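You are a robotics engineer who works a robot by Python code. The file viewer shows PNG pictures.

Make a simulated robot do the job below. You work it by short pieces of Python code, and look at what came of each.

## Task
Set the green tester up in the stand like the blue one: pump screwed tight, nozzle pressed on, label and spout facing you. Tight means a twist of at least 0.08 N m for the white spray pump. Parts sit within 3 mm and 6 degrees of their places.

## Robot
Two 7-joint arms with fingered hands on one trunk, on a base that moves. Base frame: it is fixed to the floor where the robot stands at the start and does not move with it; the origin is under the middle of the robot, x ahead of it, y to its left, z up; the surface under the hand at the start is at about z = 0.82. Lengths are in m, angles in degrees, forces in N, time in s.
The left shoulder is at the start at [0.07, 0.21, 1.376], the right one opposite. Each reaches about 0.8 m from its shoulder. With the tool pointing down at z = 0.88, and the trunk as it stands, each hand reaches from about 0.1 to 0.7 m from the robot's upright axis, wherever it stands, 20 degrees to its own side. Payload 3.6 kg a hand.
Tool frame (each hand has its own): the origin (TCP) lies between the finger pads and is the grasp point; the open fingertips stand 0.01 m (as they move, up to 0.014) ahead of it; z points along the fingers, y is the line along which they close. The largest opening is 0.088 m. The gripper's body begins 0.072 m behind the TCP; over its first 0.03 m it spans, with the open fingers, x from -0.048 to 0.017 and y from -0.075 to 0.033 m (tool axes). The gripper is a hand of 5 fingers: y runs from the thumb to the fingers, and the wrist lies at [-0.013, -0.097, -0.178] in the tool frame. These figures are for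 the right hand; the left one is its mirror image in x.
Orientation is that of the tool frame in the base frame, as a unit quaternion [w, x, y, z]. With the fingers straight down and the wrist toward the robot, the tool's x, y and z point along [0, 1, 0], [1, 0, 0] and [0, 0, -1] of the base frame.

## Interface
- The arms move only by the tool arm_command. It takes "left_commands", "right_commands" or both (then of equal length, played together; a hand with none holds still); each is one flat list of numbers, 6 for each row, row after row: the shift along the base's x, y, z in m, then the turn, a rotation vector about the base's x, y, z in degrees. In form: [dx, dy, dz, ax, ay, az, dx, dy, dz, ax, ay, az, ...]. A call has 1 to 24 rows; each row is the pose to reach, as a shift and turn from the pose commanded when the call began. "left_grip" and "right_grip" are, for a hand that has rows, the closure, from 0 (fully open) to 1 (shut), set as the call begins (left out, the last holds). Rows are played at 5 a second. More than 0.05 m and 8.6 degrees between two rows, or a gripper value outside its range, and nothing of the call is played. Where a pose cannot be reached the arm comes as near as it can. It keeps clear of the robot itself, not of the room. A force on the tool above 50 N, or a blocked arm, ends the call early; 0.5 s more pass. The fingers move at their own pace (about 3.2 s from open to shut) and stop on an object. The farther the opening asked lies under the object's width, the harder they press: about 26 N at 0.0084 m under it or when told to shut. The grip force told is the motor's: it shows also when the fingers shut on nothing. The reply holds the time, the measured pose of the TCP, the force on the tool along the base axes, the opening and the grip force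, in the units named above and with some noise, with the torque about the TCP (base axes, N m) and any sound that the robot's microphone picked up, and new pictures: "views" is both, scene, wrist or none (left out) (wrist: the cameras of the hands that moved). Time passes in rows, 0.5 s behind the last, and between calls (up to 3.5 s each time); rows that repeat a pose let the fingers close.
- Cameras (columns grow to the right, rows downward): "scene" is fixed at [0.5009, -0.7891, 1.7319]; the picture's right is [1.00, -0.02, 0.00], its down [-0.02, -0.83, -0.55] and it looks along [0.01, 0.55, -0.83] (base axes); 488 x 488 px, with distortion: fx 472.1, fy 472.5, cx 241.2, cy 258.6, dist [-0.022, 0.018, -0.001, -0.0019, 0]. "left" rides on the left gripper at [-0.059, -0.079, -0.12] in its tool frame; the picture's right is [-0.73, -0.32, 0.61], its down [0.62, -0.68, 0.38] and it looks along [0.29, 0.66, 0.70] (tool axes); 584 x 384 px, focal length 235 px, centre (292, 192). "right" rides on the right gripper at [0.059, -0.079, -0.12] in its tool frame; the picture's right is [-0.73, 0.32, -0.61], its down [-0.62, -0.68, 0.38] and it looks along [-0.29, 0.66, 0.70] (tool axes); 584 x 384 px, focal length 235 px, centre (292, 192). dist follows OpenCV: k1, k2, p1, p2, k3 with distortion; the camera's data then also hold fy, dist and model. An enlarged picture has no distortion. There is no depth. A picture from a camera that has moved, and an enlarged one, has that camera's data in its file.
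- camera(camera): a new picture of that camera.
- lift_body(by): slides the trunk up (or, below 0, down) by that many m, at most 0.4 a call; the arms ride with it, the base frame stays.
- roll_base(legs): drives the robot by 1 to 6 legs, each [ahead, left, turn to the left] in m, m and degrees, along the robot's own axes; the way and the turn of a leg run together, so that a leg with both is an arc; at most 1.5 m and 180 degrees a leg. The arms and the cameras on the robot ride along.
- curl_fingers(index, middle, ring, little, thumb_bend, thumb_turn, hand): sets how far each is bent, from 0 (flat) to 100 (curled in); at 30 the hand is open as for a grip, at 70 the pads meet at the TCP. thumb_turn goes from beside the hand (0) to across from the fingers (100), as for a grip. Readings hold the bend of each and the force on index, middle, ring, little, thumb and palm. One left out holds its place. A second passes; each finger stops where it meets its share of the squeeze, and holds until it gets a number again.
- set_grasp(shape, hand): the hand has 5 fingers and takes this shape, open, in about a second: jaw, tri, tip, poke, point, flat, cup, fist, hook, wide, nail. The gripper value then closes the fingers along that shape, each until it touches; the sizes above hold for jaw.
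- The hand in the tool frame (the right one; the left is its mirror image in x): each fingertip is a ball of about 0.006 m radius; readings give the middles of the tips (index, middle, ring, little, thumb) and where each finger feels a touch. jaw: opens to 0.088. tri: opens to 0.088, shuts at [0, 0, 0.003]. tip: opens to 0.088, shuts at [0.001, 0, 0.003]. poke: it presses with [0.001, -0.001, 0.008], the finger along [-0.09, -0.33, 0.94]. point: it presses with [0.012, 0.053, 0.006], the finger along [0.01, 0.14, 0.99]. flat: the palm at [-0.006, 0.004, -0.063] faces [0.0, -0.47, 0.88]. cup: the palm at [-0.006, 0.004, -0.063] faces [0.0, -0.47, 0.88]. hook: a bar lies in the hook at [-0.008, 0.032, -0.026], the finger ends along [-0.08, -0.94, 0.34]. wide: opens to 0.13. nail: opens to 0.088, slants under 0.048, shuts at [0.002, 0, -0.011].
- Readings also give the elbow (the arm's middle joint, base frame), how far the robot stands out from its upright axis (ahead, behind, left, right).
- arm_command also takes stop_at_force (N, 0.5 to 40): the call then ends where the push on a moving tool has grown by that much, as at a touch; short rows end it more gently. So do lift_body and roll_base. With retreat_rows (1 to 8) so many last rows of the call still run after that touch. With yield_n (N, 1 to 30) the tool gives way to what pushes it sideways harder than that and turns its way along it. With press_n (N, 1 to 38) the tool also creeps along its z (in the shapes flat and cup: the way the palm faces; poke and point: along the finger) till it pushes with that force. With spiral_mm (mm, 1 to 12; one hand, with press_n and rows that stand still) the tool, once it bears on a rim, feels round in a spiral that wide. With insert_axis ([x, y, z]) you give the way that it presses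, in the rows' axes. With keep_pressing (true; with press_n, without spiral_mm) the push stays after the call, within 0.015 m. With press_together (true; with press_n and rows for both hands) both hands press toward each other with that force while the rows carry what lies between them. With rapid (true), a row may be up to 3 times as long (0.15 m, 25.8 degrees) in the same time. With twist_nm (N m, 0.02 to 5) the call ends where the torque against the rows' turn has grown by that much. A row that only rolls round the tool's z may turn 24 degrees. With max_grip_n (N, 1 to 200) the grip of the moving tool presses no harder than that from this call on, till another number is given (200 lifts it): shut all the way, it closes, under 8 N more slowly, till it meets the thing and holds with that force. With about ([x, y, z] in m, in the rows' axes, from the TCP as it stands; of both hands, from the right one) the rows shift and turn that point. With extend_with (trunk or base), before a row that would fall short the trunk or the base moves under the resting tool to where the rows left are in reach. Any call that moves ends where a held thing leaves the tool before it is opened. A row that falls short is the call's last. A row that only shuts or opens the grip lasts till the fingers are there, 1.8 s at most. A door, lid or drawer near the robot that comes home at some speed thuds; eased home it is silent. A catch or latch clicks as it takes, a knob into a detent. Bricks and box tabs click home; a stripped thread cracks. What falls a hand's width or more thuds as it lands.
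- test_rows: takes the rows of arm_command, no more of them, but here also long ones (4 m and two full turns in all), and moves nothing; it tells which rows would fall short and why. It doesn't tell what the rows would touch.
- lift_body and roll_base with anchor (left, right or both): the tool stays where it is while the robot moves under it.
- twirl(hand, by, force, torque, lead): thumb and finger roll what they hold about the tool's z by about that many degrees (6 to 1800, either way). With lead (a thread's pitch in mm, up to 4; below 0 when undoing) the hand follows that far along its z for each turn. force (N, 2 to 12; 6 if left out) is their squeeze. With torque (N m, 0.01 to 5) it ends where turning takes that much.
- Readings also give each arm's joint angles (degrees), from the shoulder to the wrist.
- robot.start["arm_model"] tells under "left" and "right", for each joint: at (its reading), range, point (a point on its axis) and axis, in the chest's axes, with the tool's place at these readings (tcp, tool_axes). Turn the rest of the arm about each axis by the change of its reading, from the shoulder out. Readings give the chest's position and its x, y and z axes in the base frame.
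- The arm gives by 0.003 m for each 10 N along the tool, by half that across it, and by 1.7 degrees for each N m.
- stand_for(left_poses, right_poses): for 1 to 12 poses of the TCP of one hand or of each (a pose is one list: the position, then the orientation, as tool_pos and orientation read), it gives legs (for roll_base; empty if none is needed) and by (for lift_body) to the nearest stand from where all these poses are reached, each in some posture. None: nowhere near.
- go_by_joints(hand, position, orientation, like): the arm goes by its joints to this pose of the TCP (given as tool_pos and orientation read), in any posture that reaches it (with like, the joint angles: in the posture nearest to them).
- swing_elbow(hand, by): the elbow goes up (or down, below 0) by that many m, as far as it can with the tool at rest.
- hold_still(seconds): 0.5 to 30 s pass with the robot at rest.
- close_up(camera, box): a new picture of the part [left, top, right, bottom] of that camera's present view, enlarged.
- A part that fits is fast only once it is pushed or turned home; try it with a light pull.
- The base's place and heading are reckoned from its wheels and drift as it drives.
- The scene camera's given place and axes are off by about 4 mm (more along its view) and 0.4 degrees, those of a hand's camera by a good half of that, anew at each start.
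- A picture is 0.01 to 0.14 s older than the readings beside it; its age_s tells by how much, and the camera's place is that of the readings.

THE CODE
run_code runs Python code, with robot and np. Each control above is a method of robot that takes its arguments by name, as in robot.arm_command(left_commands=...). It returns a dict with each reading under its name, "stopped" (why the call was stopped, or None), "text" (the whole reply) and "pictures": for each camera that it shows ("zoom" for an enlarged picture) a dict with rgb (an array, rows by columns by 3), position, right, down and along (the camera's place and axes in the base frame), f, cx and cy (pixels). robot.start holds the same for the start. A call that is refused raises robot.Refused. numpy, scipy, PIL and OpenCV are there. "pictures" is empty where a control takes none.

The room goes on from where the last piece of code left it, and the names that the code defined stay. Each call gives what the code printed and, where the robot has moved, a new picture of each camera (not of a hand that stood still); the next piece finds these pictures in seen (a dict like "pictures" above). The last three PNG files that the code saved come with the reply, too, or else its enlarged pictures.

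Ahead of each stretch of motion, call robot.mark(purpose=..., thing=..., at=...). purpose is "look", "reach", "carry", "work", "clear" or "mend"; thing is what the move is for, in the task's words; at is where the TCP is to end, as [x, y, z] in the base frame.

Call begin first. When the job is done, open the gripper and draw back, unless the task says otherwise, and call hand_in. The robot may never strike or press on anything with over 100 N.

Request:
begin()

```text
The code runs in /workdir/runs/start0.
t: 0.0
left_tool_pos: [0.4879, -0.0062, 0.9832]
left_orientation: [-0.001, 0.708, 0.707, 0.0]
left_force: [-0.2, 0.3, -0.3]
left_wrist_torque: [-0.01, 0.02, -0.01]
left_gripper_width: 0.0879
left_gripper_force: 0.0
left_shape: jaw
left_bend: [30.0, 30.0, 30.0, 30.0, 30.0, 97.0]
left_finger forces: [0.0, 0.0, 0.0, 0.0, 0.0, 0.1]
left_fingertips: [[-0.0049, 0.0496, 0.0022], [0.0092, 0.0502, 0.003], [0.0228, 0.0499, 0.0005], [0.0358, 0.0482, -0.0159], [0.0001, -0.0502, 0.0006]]
left_joint angles: [12.2, -4.8, -33.7, 98.4, -17.4, -80.1, 32.9]
left_elbow: [0.1583, 0.1698, 1.0828]
right_tool_pos: [0.3618, -0.413, 1.2036]
right_orientation: [-0.001, 0.707, 0.707, 0.0]
right_force: [-0.3, -0.6, 0.3]
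right_wrist_torque: [0.02, 0.0, -0.03]
right_gripper_width: 0.0879
right_gripper_force: 0.0
right_shape: jaw
right_bend: [30.0, 30.0, 30.0, 30.0, 30.0, 97.0]
right_finger forces: [0.0, 0.0, 0.0, 0.1, 0.0, 0.1]
right_fingertips: [[0.0052, 0.0497, 0.0021], [-0.0084, 0.05, 0.0025], [-0.0225, 0.05, -0.0001], [-0.036, 0.0479, -0.0157], [0.0002, -0.05, 0.0011]]
right_joint angles: [-41.2, 61.9, 57.1, 133.8, 70.1, -77.9, 19.3]
right_elbow: [0.0, -0.4938, 1.2756]
trunk travel left (down, up): [-0.912, 0.028]
robot x, y, heading: [-0.0012, -0.0027, 0.3]
stands out: [0.552, 0.267, 0.267, 0.563]
chest position: [0.0013, -0.002, 1.377]
chest axes: [[1.0, 0.0, -0.0014], [0.0, 1.0, 0.0017], [0.0014, -0.0017, 1.0]]
at 0 s; pictures: scene, right, left
```

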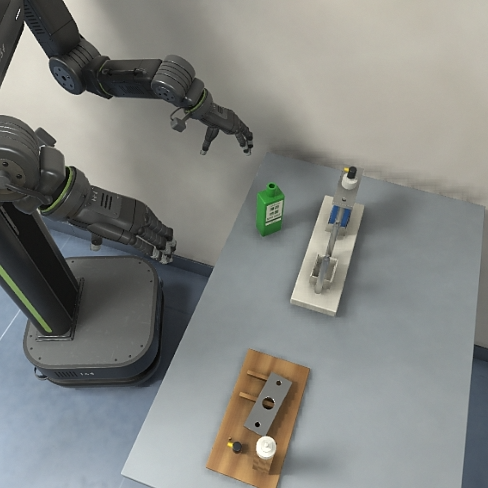

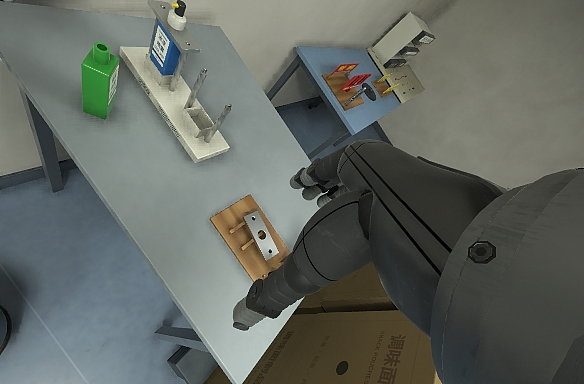

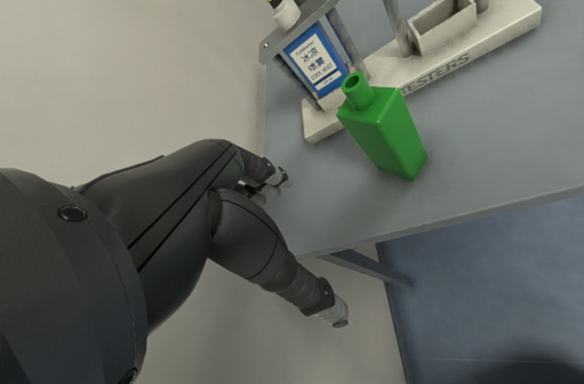

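```python
from PIL import Image
import cv2, json
def save(p,name,scale=1):
    im=Image.fromarray(np.asarray(p['rgb']).astype(np.uint8))
    if scale!=1: im=im.resize((int(im.width*scale),int(im.height*scale)),Image.LANCZOS)
    im.save(name)
print(robot.start.keys())
for k,p in robot.start['pictures'].items():
    print(k,{a:b for a,b in p.items() if a!='rgb'})
z1=robot.close_up(camera='scene',box=[240,150,400,330])['pictures']['zoom']
z2=robot.close_up(camera='scene',box=[195,340,335,488])['pictures']['zoom']
print({a:b for a,b in z1.items() if a!='rgb'}, z1['rgb'].shape)
print(robot.start['arm_model'])
```

```text
dict_keys(['stopped', 'text', 't', 'left_tool_pos', 'left_orientation', 'left_force', 'left_wrist_torque', 'left_gripper_width', 'left_gripper_force', 'left_shape', 'left_bend', 'left_finger forces', 'left_fingertips', 'left_joint angles', 'left_elbow', 'right_tool_pos', 'right_orientation', 'right_force', 'right_wrist_torque', 'right_gripper_width', 'right_gripper_force', 'right_shape', 'right_bend', 'right_finger forces', 'right_fingertips', 'right_joint angles', 'right_elbow', 'trunk travel left (down, up)', 'robot x, y, heading', 'stands out', 'chest position', 'chest axes', 'pictures', 'arm_model'])
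scene {'position': array([ 0.5009, -0.7891,  1.7319]), 'right': array([ 0.9997, -0.0248,  0.    ]), 'down': array([-0.0207, -0.8325, -0.5536]), 'along': array([ 0.0137,  0.5534, -0.8328]), 'f': 472.1, 'cx': 241.2, 'cy': 258.6, 'fy': 472.5, 'dist': array([-0.022 ,  0.018 , -0.001 , -0.0019,  0.    ]), 'model': 'radial', 'age_s': 0.065}
right {'position': array([ 0.2824, -0.3543,  1.324 ]), 'right': array([ 0.3252, -0.7264,  0.6054]), 'down': array([-0.6815, -0.6239, -0.3826]), 'along': array([ 0.6556, -0.2883, -0.6979]), 'f': 234.6, 'cx': 292.0, 'cy': 192.0, 'age_s': 0.027}
left {'position': array([ 0.4087, -0.0657,  1.1037]), 'right': array([-0.3235, -0.725 , -0.608 ]), 'down': array([-0.6812,  0.6245, -0.3821]), 'along': array([ 0.6567,  0.2906, -0.6959]), 'f': 234.6, 'cx': 292.0, 'cy': 192.0, 'age_s': 0.031}
{'position': array([ 0.5009, -0.7891,  1.7319]), 'right': array([ 0.9997, -0.0248,  0.    ]), 'down': array([-0.0207, -0.8325, -0.5536]), 'along': array([ 0.0137,  0.5534, -0.8328]), 'f': 1276.0, 'cx': 29.8, 'cy': 294.1, 'age_s': 0.065} (488, 488, 3)
{'left': {'at': [12.24, -4.79, -33.69, 98.42, -17.44, -80.13, 32.88], 'range': [[-66.0, 170.0], [-23.0, 147.0], [-147.0, 147.0], [2.0, 144.0], [-164.0, 164.0], [-81.0, 81.0], [-172.0, 172.0]], 'point': [[0.0681, 0.1447, 0.0], [0.0681, 0.2127, -0.0001], [0.0876, 0.2048, -0.0897], [0.1567, 0.1704, -0.2922], [0.2373, 0.1159, -0.2854], [0.3885, 0.0101, -0.2134], [0.4216, 0.01, -0.2572]], 'axis': [[0.0, -1.0, 0.0017], [0.977, 0.0004, 0.2133], [-0.2126, 0.0852, 0.9734], [-0.5568, -0.8292, -0.049], [-0.7632, 0.534, -0.3638], [-0.4329, -0.8406, -0.3256], [-0.6034, 0.0019, 0.7975]], 'slides': [False, False, False, False, False, False, False], 'tcp': [0.4857, -0.0029, -0.391], 'tool_axes': [[-0.0001, 1.0, -0.0024], [1.0, 0.0001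, 0.0019], [0.0019, -0.0024, -1.0]]}, 'right': {'at': [-41.22, 61.88, 57.06, 133.8, 70.08, -77.93, 19.35], 'range': [[-66.0, 170.0], [-23.0, 147.0], [-147.0, 147.0], [2.0, 144.0], [-164.0, 164.0], [-81.0, 81.0], [-172.0, 172.0]], 'point': [[0.0681, -0.14, 0.0005], [0.0681, -0.2079, 0.0006], [0.0395, -0.2891, -0.0319], [-0.001, -0.4902, -0.102], [0.0909, -0.4863, -0.0691], [0.2615, -0.4219, 0.008], [0.2947, -0.4219, -0.0359]], 'axis': [[0.0, -1.0, 0.0017], [-0.7531, 0.0011, 0.6579], [-0.3101, -0.8826, -0.3534], [-0.3165, -0.2547, 0.9138], [0.8617, 0.3256, 0.3892], [0.2651, -0.9429, 0.2019], [0.6033, -0.0011, -0.7975]], 'slides': [False, False, False, False, False, False, False], 'tcp': [0.3587, -0.4095, -0.1697], 'tool_axes': [[-0.0009, 1.0, -0.0021], [1.0, 0.0009, 0.0019], [0.0019, -0.0021, -1.0]]}}
at 0 s; pictures: 002_zoom.png, 003_zoom.png
```

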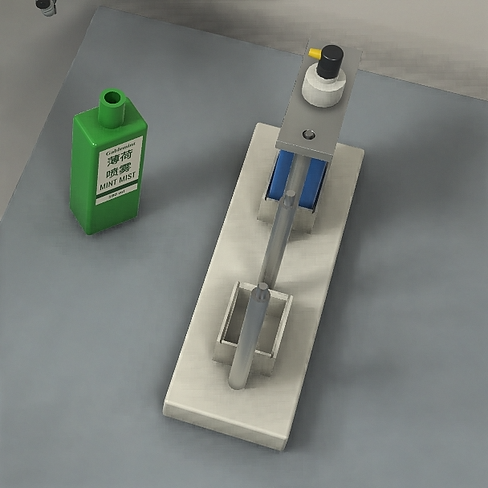

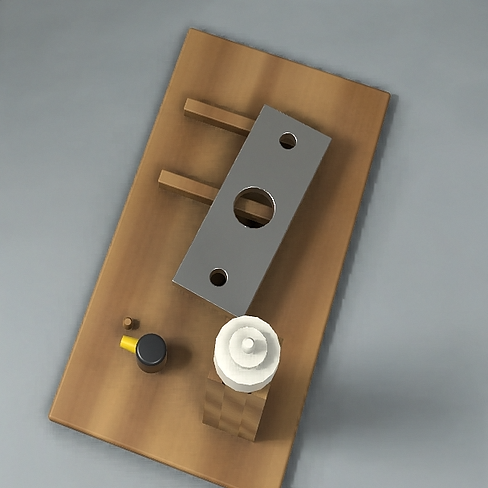

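```python
Z={}
def zoom(cam,box,name=None):
    z=robot.close_up(camera=cam,box=box)['pictures']['zoom']
    if name: Z[name]=z
    return z
S0=robot.start['pictures']
zoom('right',[110,0,250,170],'r_stand')
zoom('right',[195,185,305,295],'r_tray')
zoom('left',[250,0,400,150],'l_blue')
for k in Z: print(k,Z[k]['rgb'].shape,Z[k]['f'],Z[k]['cx'],Z[k]['cy'])
```

```text
r_stand (384, 584, 3) 529.9 545.0 433.7
r_tray (384, 584, 3) 818.9 438.6 24.4
l_blue (384, 584, 3) 600.5 207.5 491.5
at 0 s; pictures: 004_zoom.png, 005_zoom.png, 006_zoom.png
```

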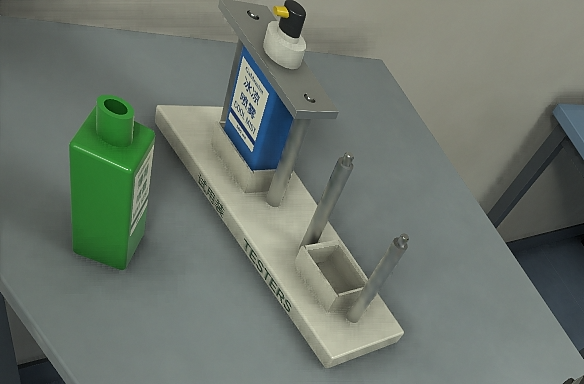

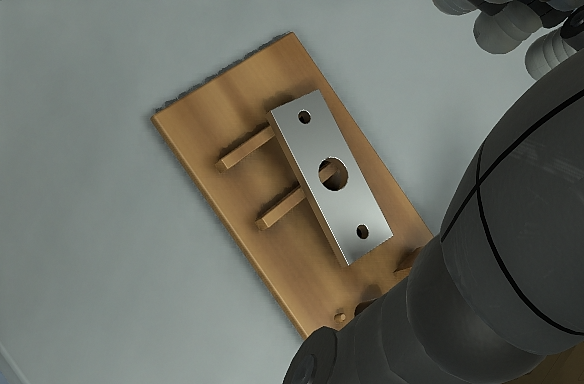

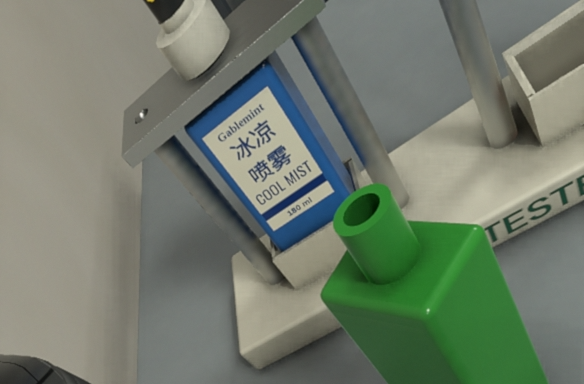

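```python
zoom('scene',[305,150,390,235],'s_blue')
zoom('scene',[285,215,370,300],'s_pocket')
zoom('scene',[230,165,315,250],'s_green')
for k in ['s_blue','s_pocket','s_green']: save(Z[k],k+'.png',2)
```

```text
at 0 s; pictures: s_blue.png, s_pocket.png, s_green.png
```

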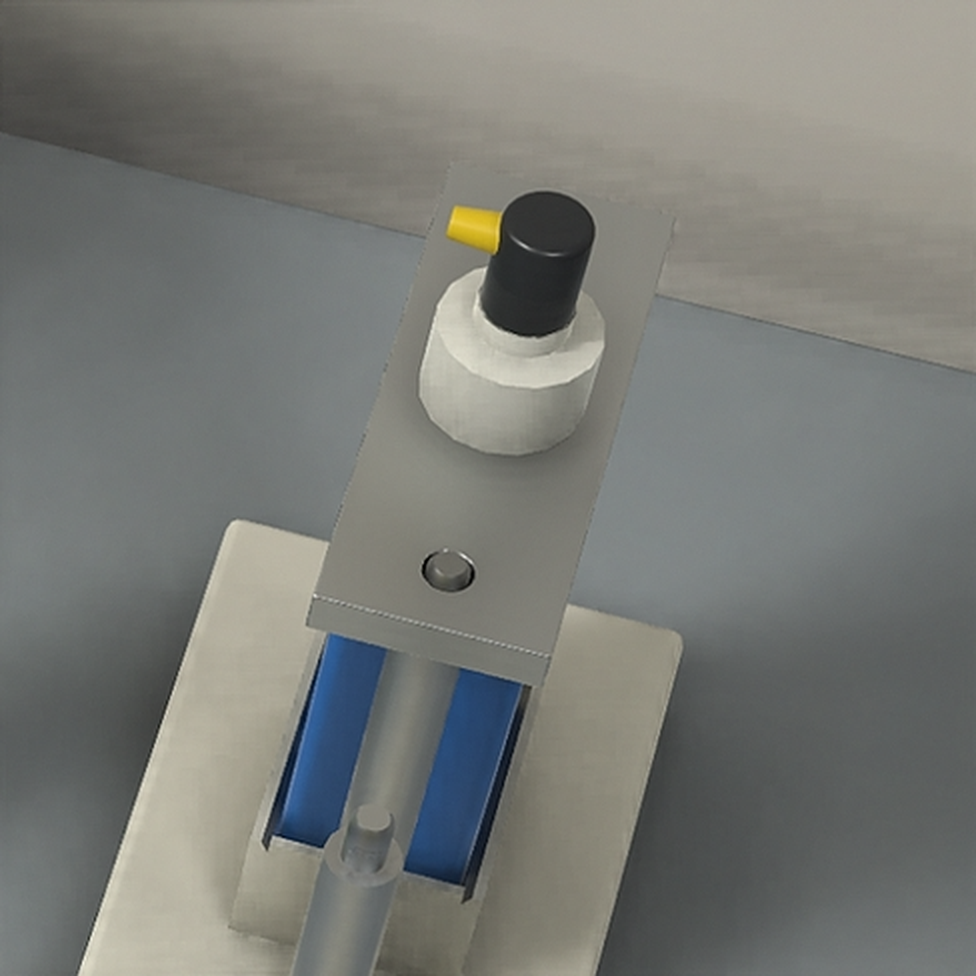

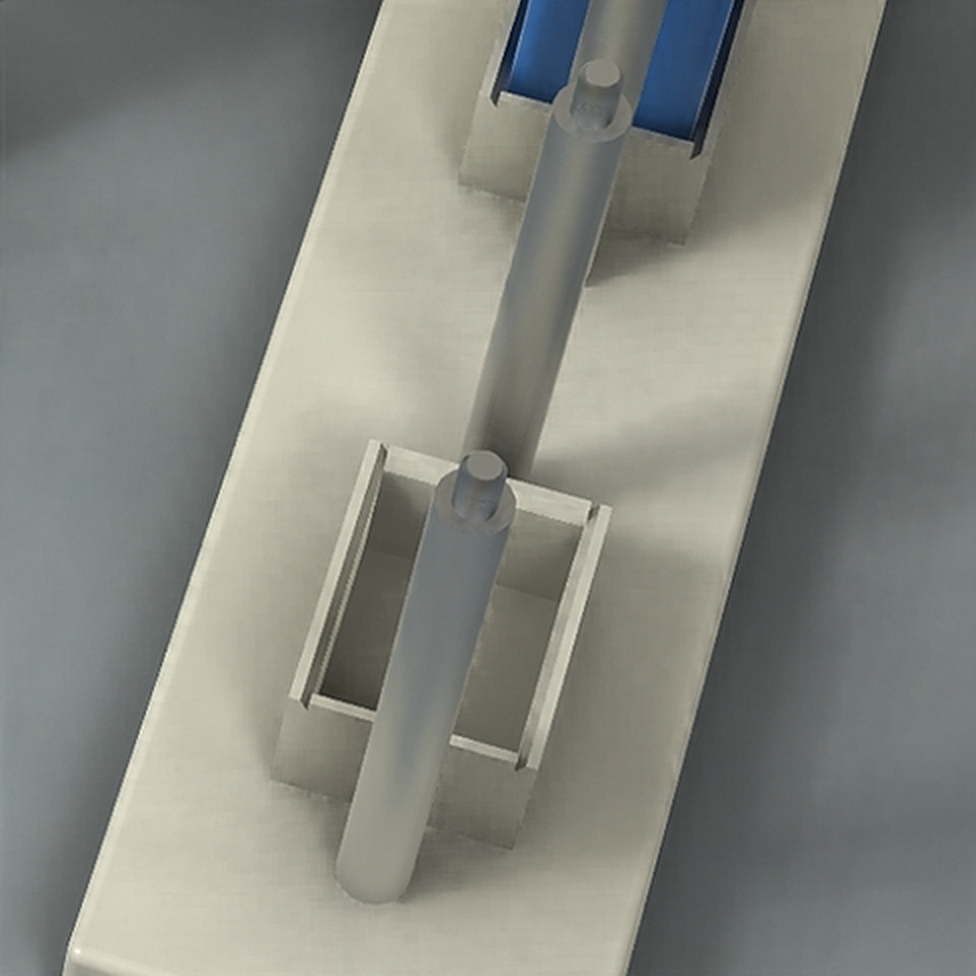

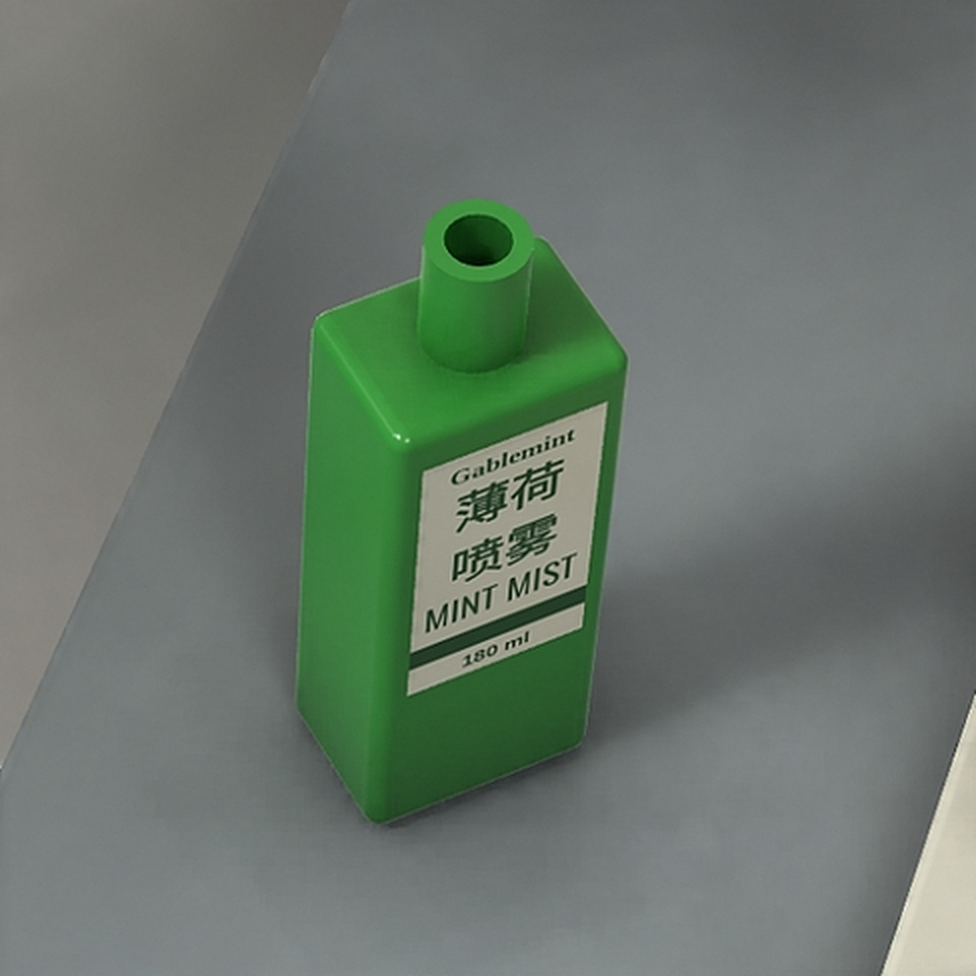

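```python
zoom('scene',[225,360,310,445],'s_plate')
zoom('scene',[210,403,295,488],'s_pump')
zoom('right',[170,60,245,165],'r_pocket')
for k in ['s_plate','s_pump','r_pocket']: save(Z[k],k+'.png',2)
```

```text
at 0 s; pictures: s_plate.png, s_pump.png, r_pocket.png
```

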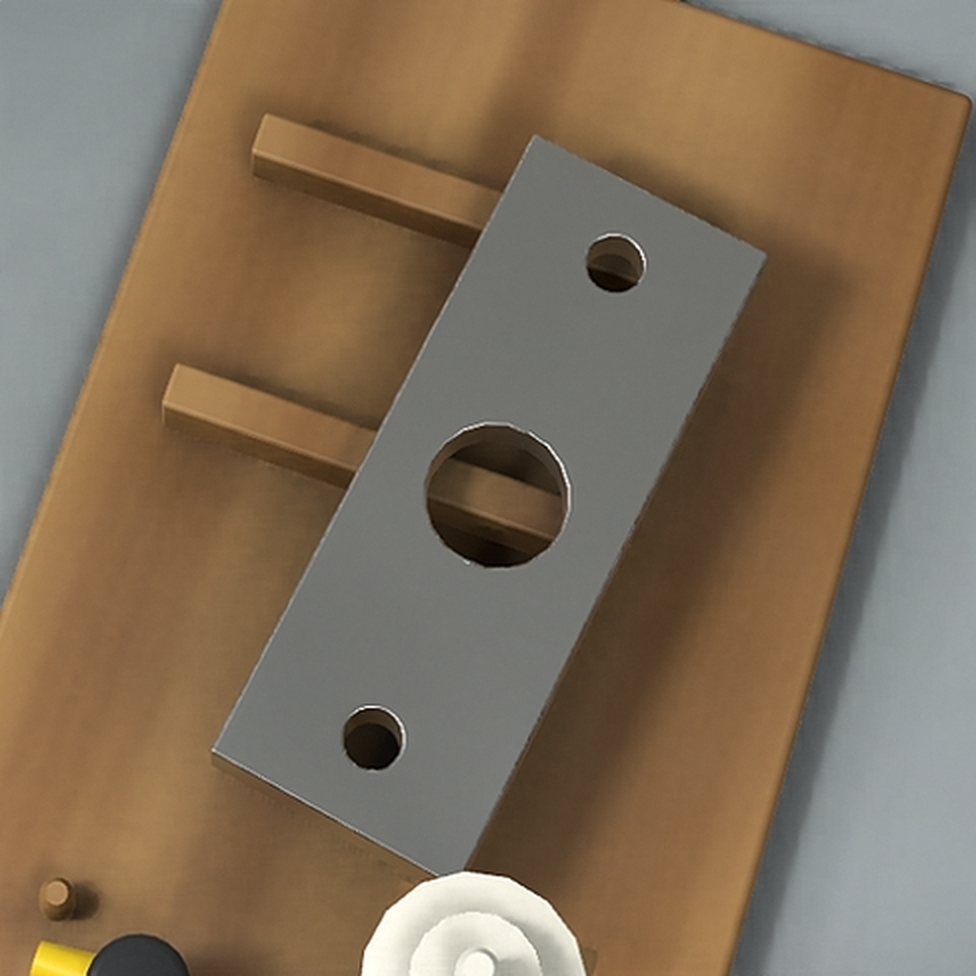

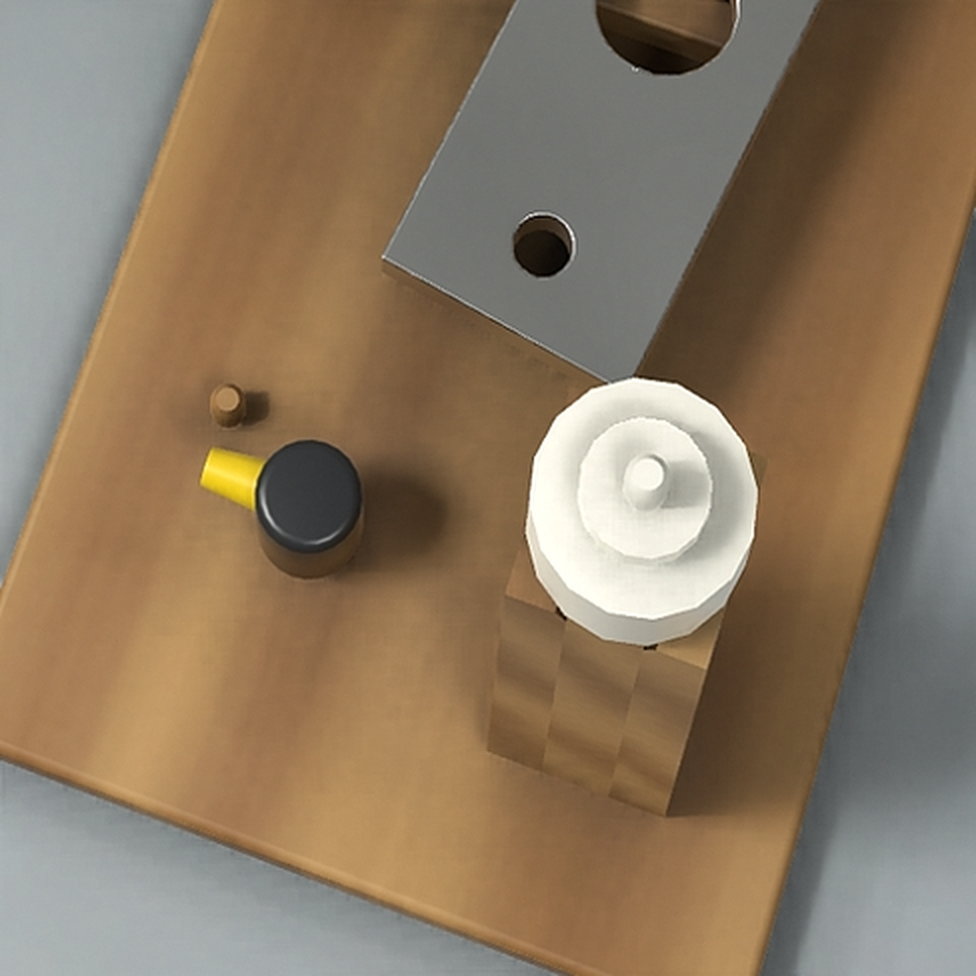

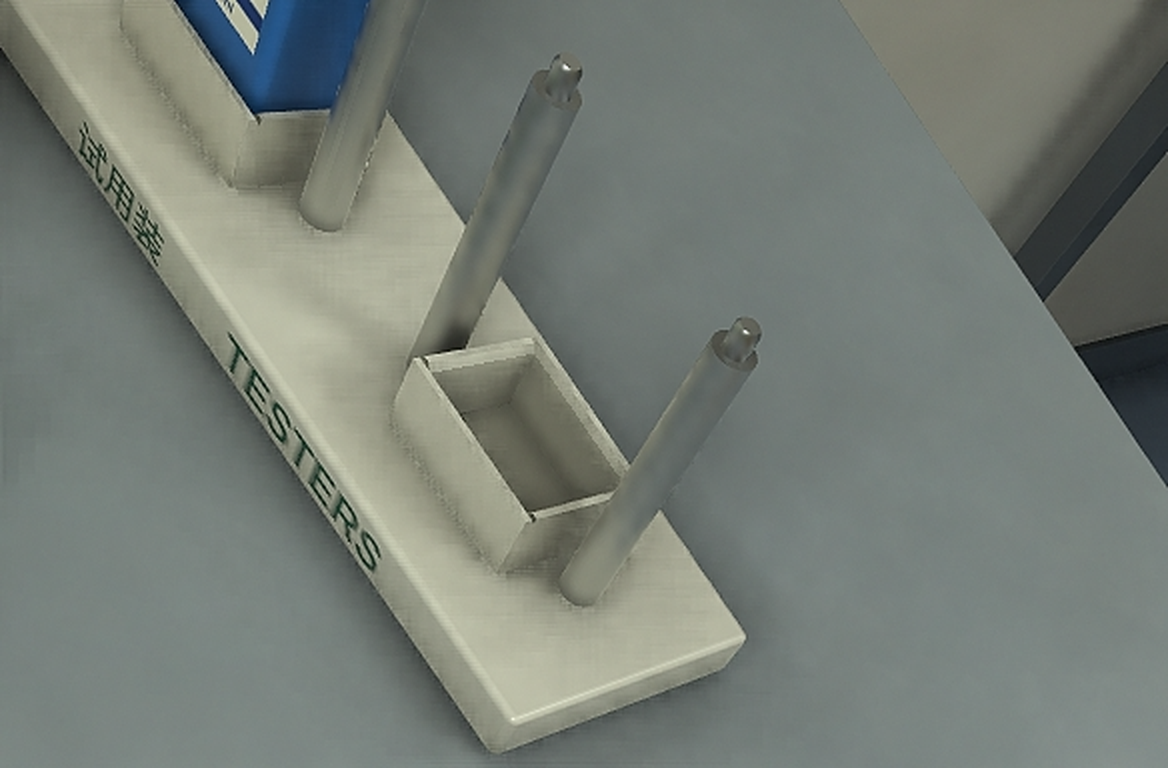

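```python
zoom('right',[55,35,150,125],'r_green')
zoom('left',[315,60,450,190],'l_green')
zoom('right',[215,200,305,270],'r_plate')
for k in ['r_green','l_green','r_plate']: save(Z[k],k+'.png',2)
```

```text
at 0 s; pictures: r_green.png, l_green.png, r_plate.png
```

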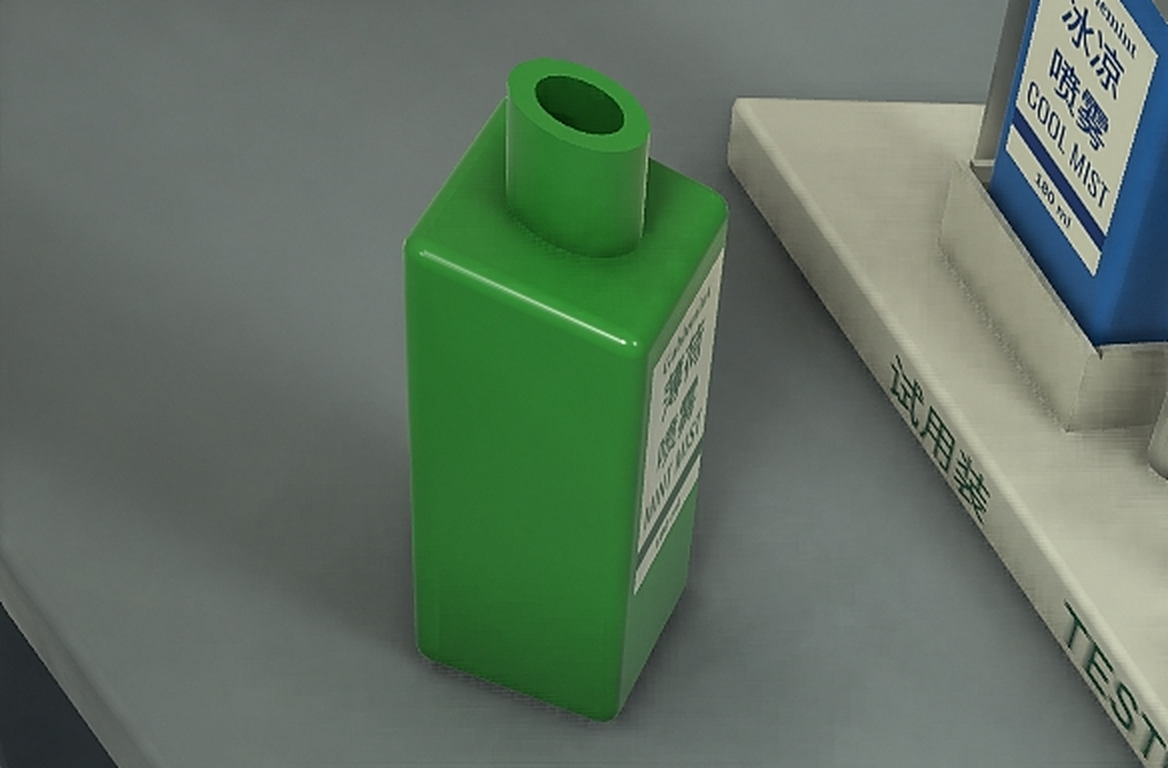

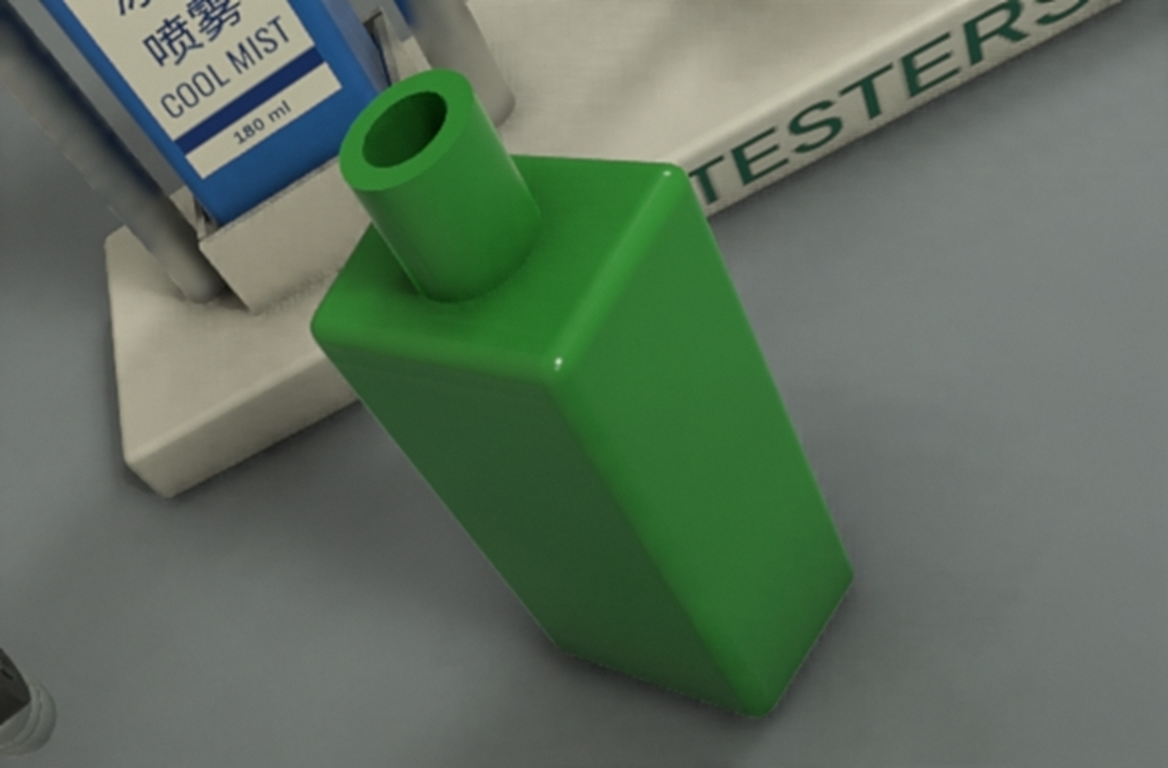

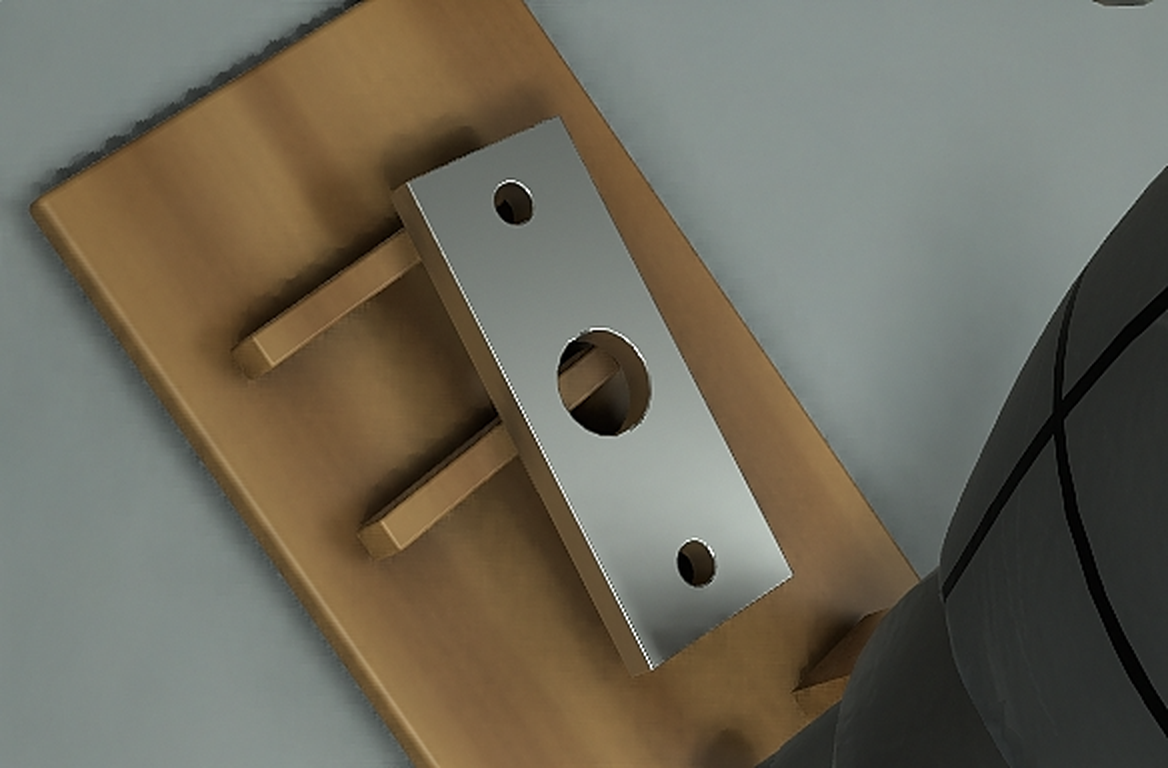

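```python
zoom('right',[125,0,225,75],'r_blue')
zoom('left',[370,0,550,110],'l_pocket')
zoom('left',[250,0,350,70],'l_top')
for k in ['r_blue','l_pocket','l_top']: save(Z[k],k+'.png',2)
```

```text
at 0 s; pictures: r_blue.png, l_pocket.png, l_top.png
```

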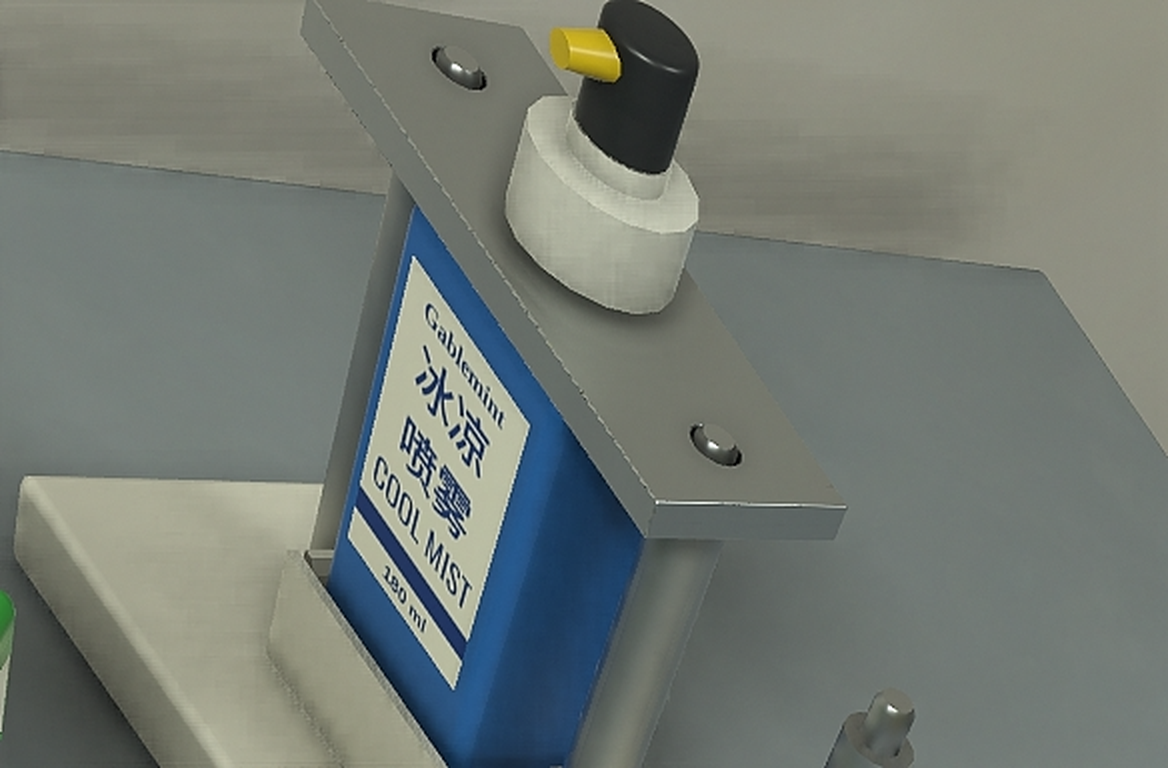

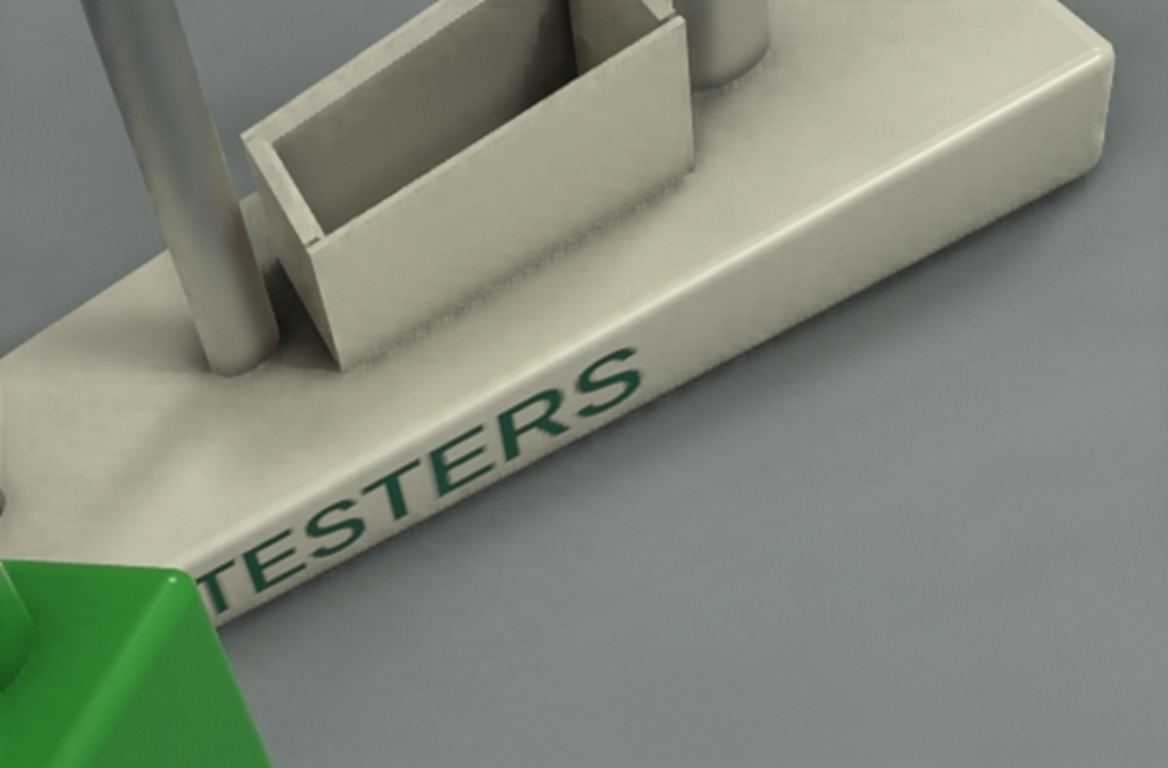

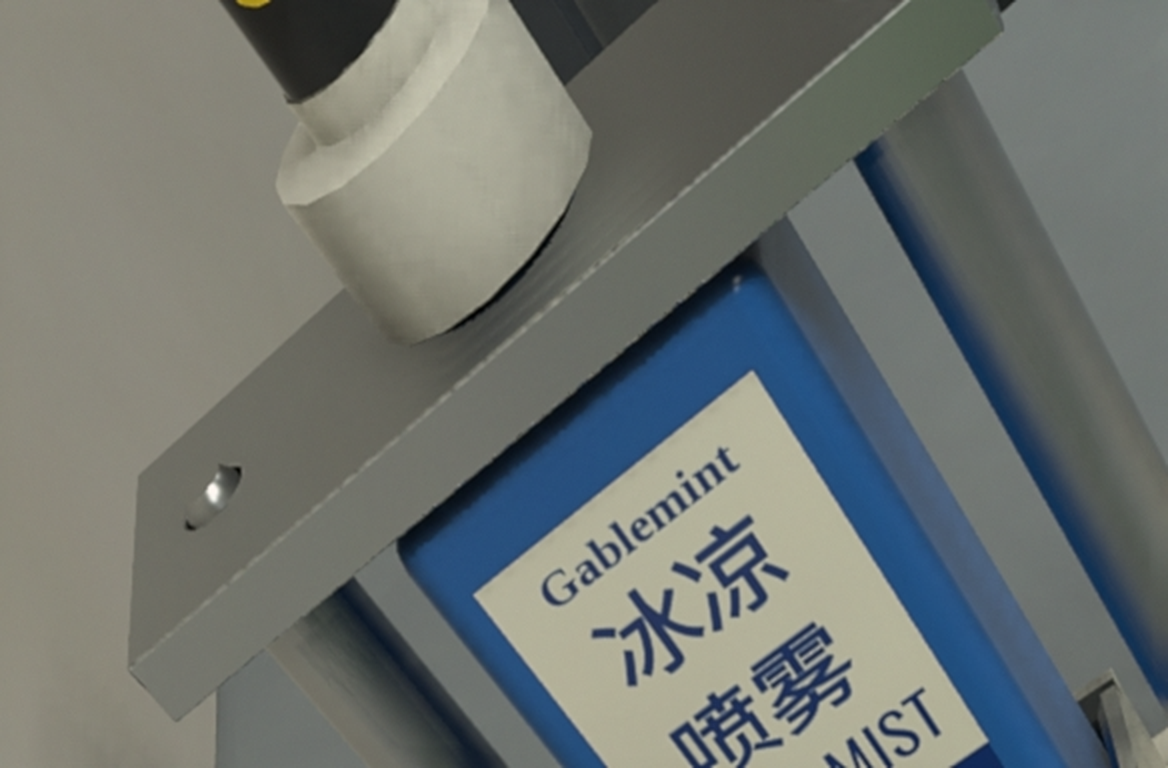

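```python
np.set_printoptions(precision=4,suppress=True,linewidth=160)
from scipy.spatial.transform import Rotation as Rot
from scipy.optimize import least_squares
def ray(p,u,v,s=2):
    if isinstance(p,str): p=Z[p]
    u=u/s;v=v/s
    d=np.array(p['along'])+np.array(p['right'])*(u-p['cx'])/p['f']+np.array(p['down'])*(v-p['cy'])/p.get('fy',p['f'])
    return np.array(p['position'],float),d/np.linalg.norm(d)
def proj(p,X,s=2):
    if isinstance(p,str): p=Z[p]
    d=np.array(X)-np.array(p['position'])
    z=d@np.array(p['along'])
    return np.stack([(p['cx']+p['f']*(d@np.array(p['right']))/z)*s,(p['cy']+p.get('fy',p['f'])*(d@np.array(p['down']))/z)*s],-1)
def tri(obs):
    A=np.zeros((3,3));b=np.zeros(3);rs=[ray(*o) for o in obs]
    for o,d in rs:
        M=np.eye(3)-np.outer(d,d);A+=M;b+=M@o
    X=np.linalg.solve(A,b)
    return X,[round(1000*np.linalg.norm(np.cross(X-o,d)),1) for o,d in rs]
def onz(p,u,v,z,s=2):
    o,d=ray(p,u,v,s);return o+d*(z-o[2])/d[2]
F={
'neck':[('s_green',478,240),('r_green',579,104),('l_green',405,130)],
'pinN':[('s_pocket',485,465),('r_pocket',747,326)],
'pinF':[('s_pocket',600,73),('r_pocket',567,62),('r_blue',893,701)],
'shN':[('s_pocket',476,501),('r_pocket',735,350)],
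'shF':[('s_pocket',592,112),('r_pocket',556,89)],
'bpinN':[('s_blue',449,568),('r_blue',715,441)],
'bpl_FR':[('s_blue',313,597),('r_blue',656,502)],
'bpl_BR':[('s_blue',551,656),('r_blue',847,506)],
'bpl_FL':[('s_blue',453,161),('l_top',130,668)],
'bspout':[('s_blue',451,221),('r_blue',559,48)],
'pk_FL':[('s_pocket',370,440),('r_pocket',414,359),('l_pocket',311,251)],
'pk_FR':[('s_pocket',289,697),('r_pocket',528,520),('l_pocket',684,17)],
'pk_BL':[('s_pocket',611,508),('r_pocket',538,338),('l_pocket',243,135)],
'pk_FRb':[('s_pocket',273,779),('r_pocket',503,570),('l_pocket',694,168)],
'pl_h1':[('s_plate',616,263),('r_plate',513,202)],
'pl_h2':[('s_plate',374,738),('r_plate',697,562)],
'pl_h0':[('s_plate',498,495),('r_plate',604,381)],
'pl_c1':[('s_plate',534,135),('r_plate',408,182)],
'pl_c2':[('s_plate',767,256),('r_plate',559,116)],
'pl_c3':[('s_plate',213,750),('r_plate',653,669)],
'lab_TL':[('s_green',424,471),('r_green',654,371)],
'lab_TR':[('s_green',607,402),('r_green',723,249)],
'lab_BL':[('s_green',408,696),('r_green',635,595)],
'lab_BR':[('s_green',582,626),('r_green',696,478)],
'base_FR':[('s_pocket',76,953),('r_pocket',513,720),('l_pocket',1098,48)],
'rail1':[('s_plate',252,152),('r_plate',270,366)],
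'rail2':[('s_plate',162,403),('r_plate',398,545)],
}
for k,o in F.items():
    print(k,*tri(o))
```

```text
neck [ 0.5824 -0.1014  0.9737] [np.float64(1.8), np.float64(0.8), np.float64(1.1)]
pinN [ 0.6787 -0.2878  0.9803] [np.float64(0.9), np.float64(0.9)]
pinF [ 0.7091 -0.2063  0.9808] [np.float64(1.5), np.float64(0.8), np.float64(0.8)]
shN [ 0.6785 -0.2887  0.9708] [np.float64(0.9), np.float64(0.9)]
shF [ 0.7096 -0.2064  0.9707] [np.float64(0.9), np.float64(0.9)]
bpinN [ 0.7318 -0.1486  0.9804] [np.float64(1.3), np.float64(1.3)]
bpl_FR [ 0.7062 -0.154   0.9796] [np.float64(1.2), np.float64(1.2)]
bpl_BR [ 0.7473 -0.1692  0.9796] [np.float64(1.4), np.float64(1.4)]
bpl_FL [ 0.746  -0.05    0.9827] [np.float64(2.7), np.float64(2.7)]
bspout [ 0.7317 -0.1014  1.0208] [np.float64(1.6), np.float64(1.6)]
pk_FL [ 0.6807 -0.2131  0.8777] [np.float64(1.7), np.float64(1.2), np.float64(0.9)]
pk_FR [ 0.6594 -0.2697  0.8775] [np.float64(1.3), np.float64(0.7), np.float64(0.9)]
pk_BL [ 0.7242 -0.2297  0.8769] [np.float64(2.3), np.float64(1.7), np.float64(1.4)]
pk_FRb [ 0.6602 -0.2701  0.848 ] [np.float64(1.2), np.float64(0.2), np.float64(1.3)]
pl_h1 [ 0.5804 -0.4898  0.848 ] [np.float64(0.3), np.float64(0.3)]
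pl_h2 [ 0.5364 -0.5662  0.8479] [np.float64(0.2), np.float64(0.2)]
pl_h0 [ 0.5584 -0.528   0.8477] [np.float64(0.2), np.float64(0.2)]
pl_c1 [ 0.5681 -0.4673  0.8485] [np.float64(0.2), np.float64(0.2)]
pl_c2 [ 0.6059 -0.4892  0.8478] [np.float64(0.4), np.float64(0.4)]
pl_c3 [ 0.5106 -0.5673  0.8475] [np.float64(0.2), np.float64(0.2)]
lab_TL [ 0.5733 -0.1258  0.9366] [np.float64(1.3), np.float64(1.3)]
lab_TR [ 0.6095 -0.1091  0.936 ] [np.float64(1.4), np.float64(1.4)]
lab_BL [ 0.5732 -0.1264  0.868 ] [np.float64(1.0), np.float64(1.0)]
lab_BR [ 0.6094 -0.1092  0.8668] [np.float64(1.5), np.float64(1.5)]
base_FR [ 0.6199 -0.3047  0.8459] [np.float64(0.9), np.float64(1.5), np.float64(0.8)]
rail1 [ 0.5203 -0.4653  0.8383] [np.float64(0.0), np.float64(0.0)]
rail2 [ 0.5042 -0.508   0.8383] [np.float64(0.5), np.float64(0.5)]
at 0 s; pictures: none, as the robot has not moved
```

```python
zoom('scene',[0,0,488,488],'s_all'); save(Z['s_all'],'s_all.png',2)
save(S0['right'],'r0.png',2); save(S0['left'],'l0.png',2)
```

```text
at 0 s; pictures: s_all.png, r0.png, l0.png
```

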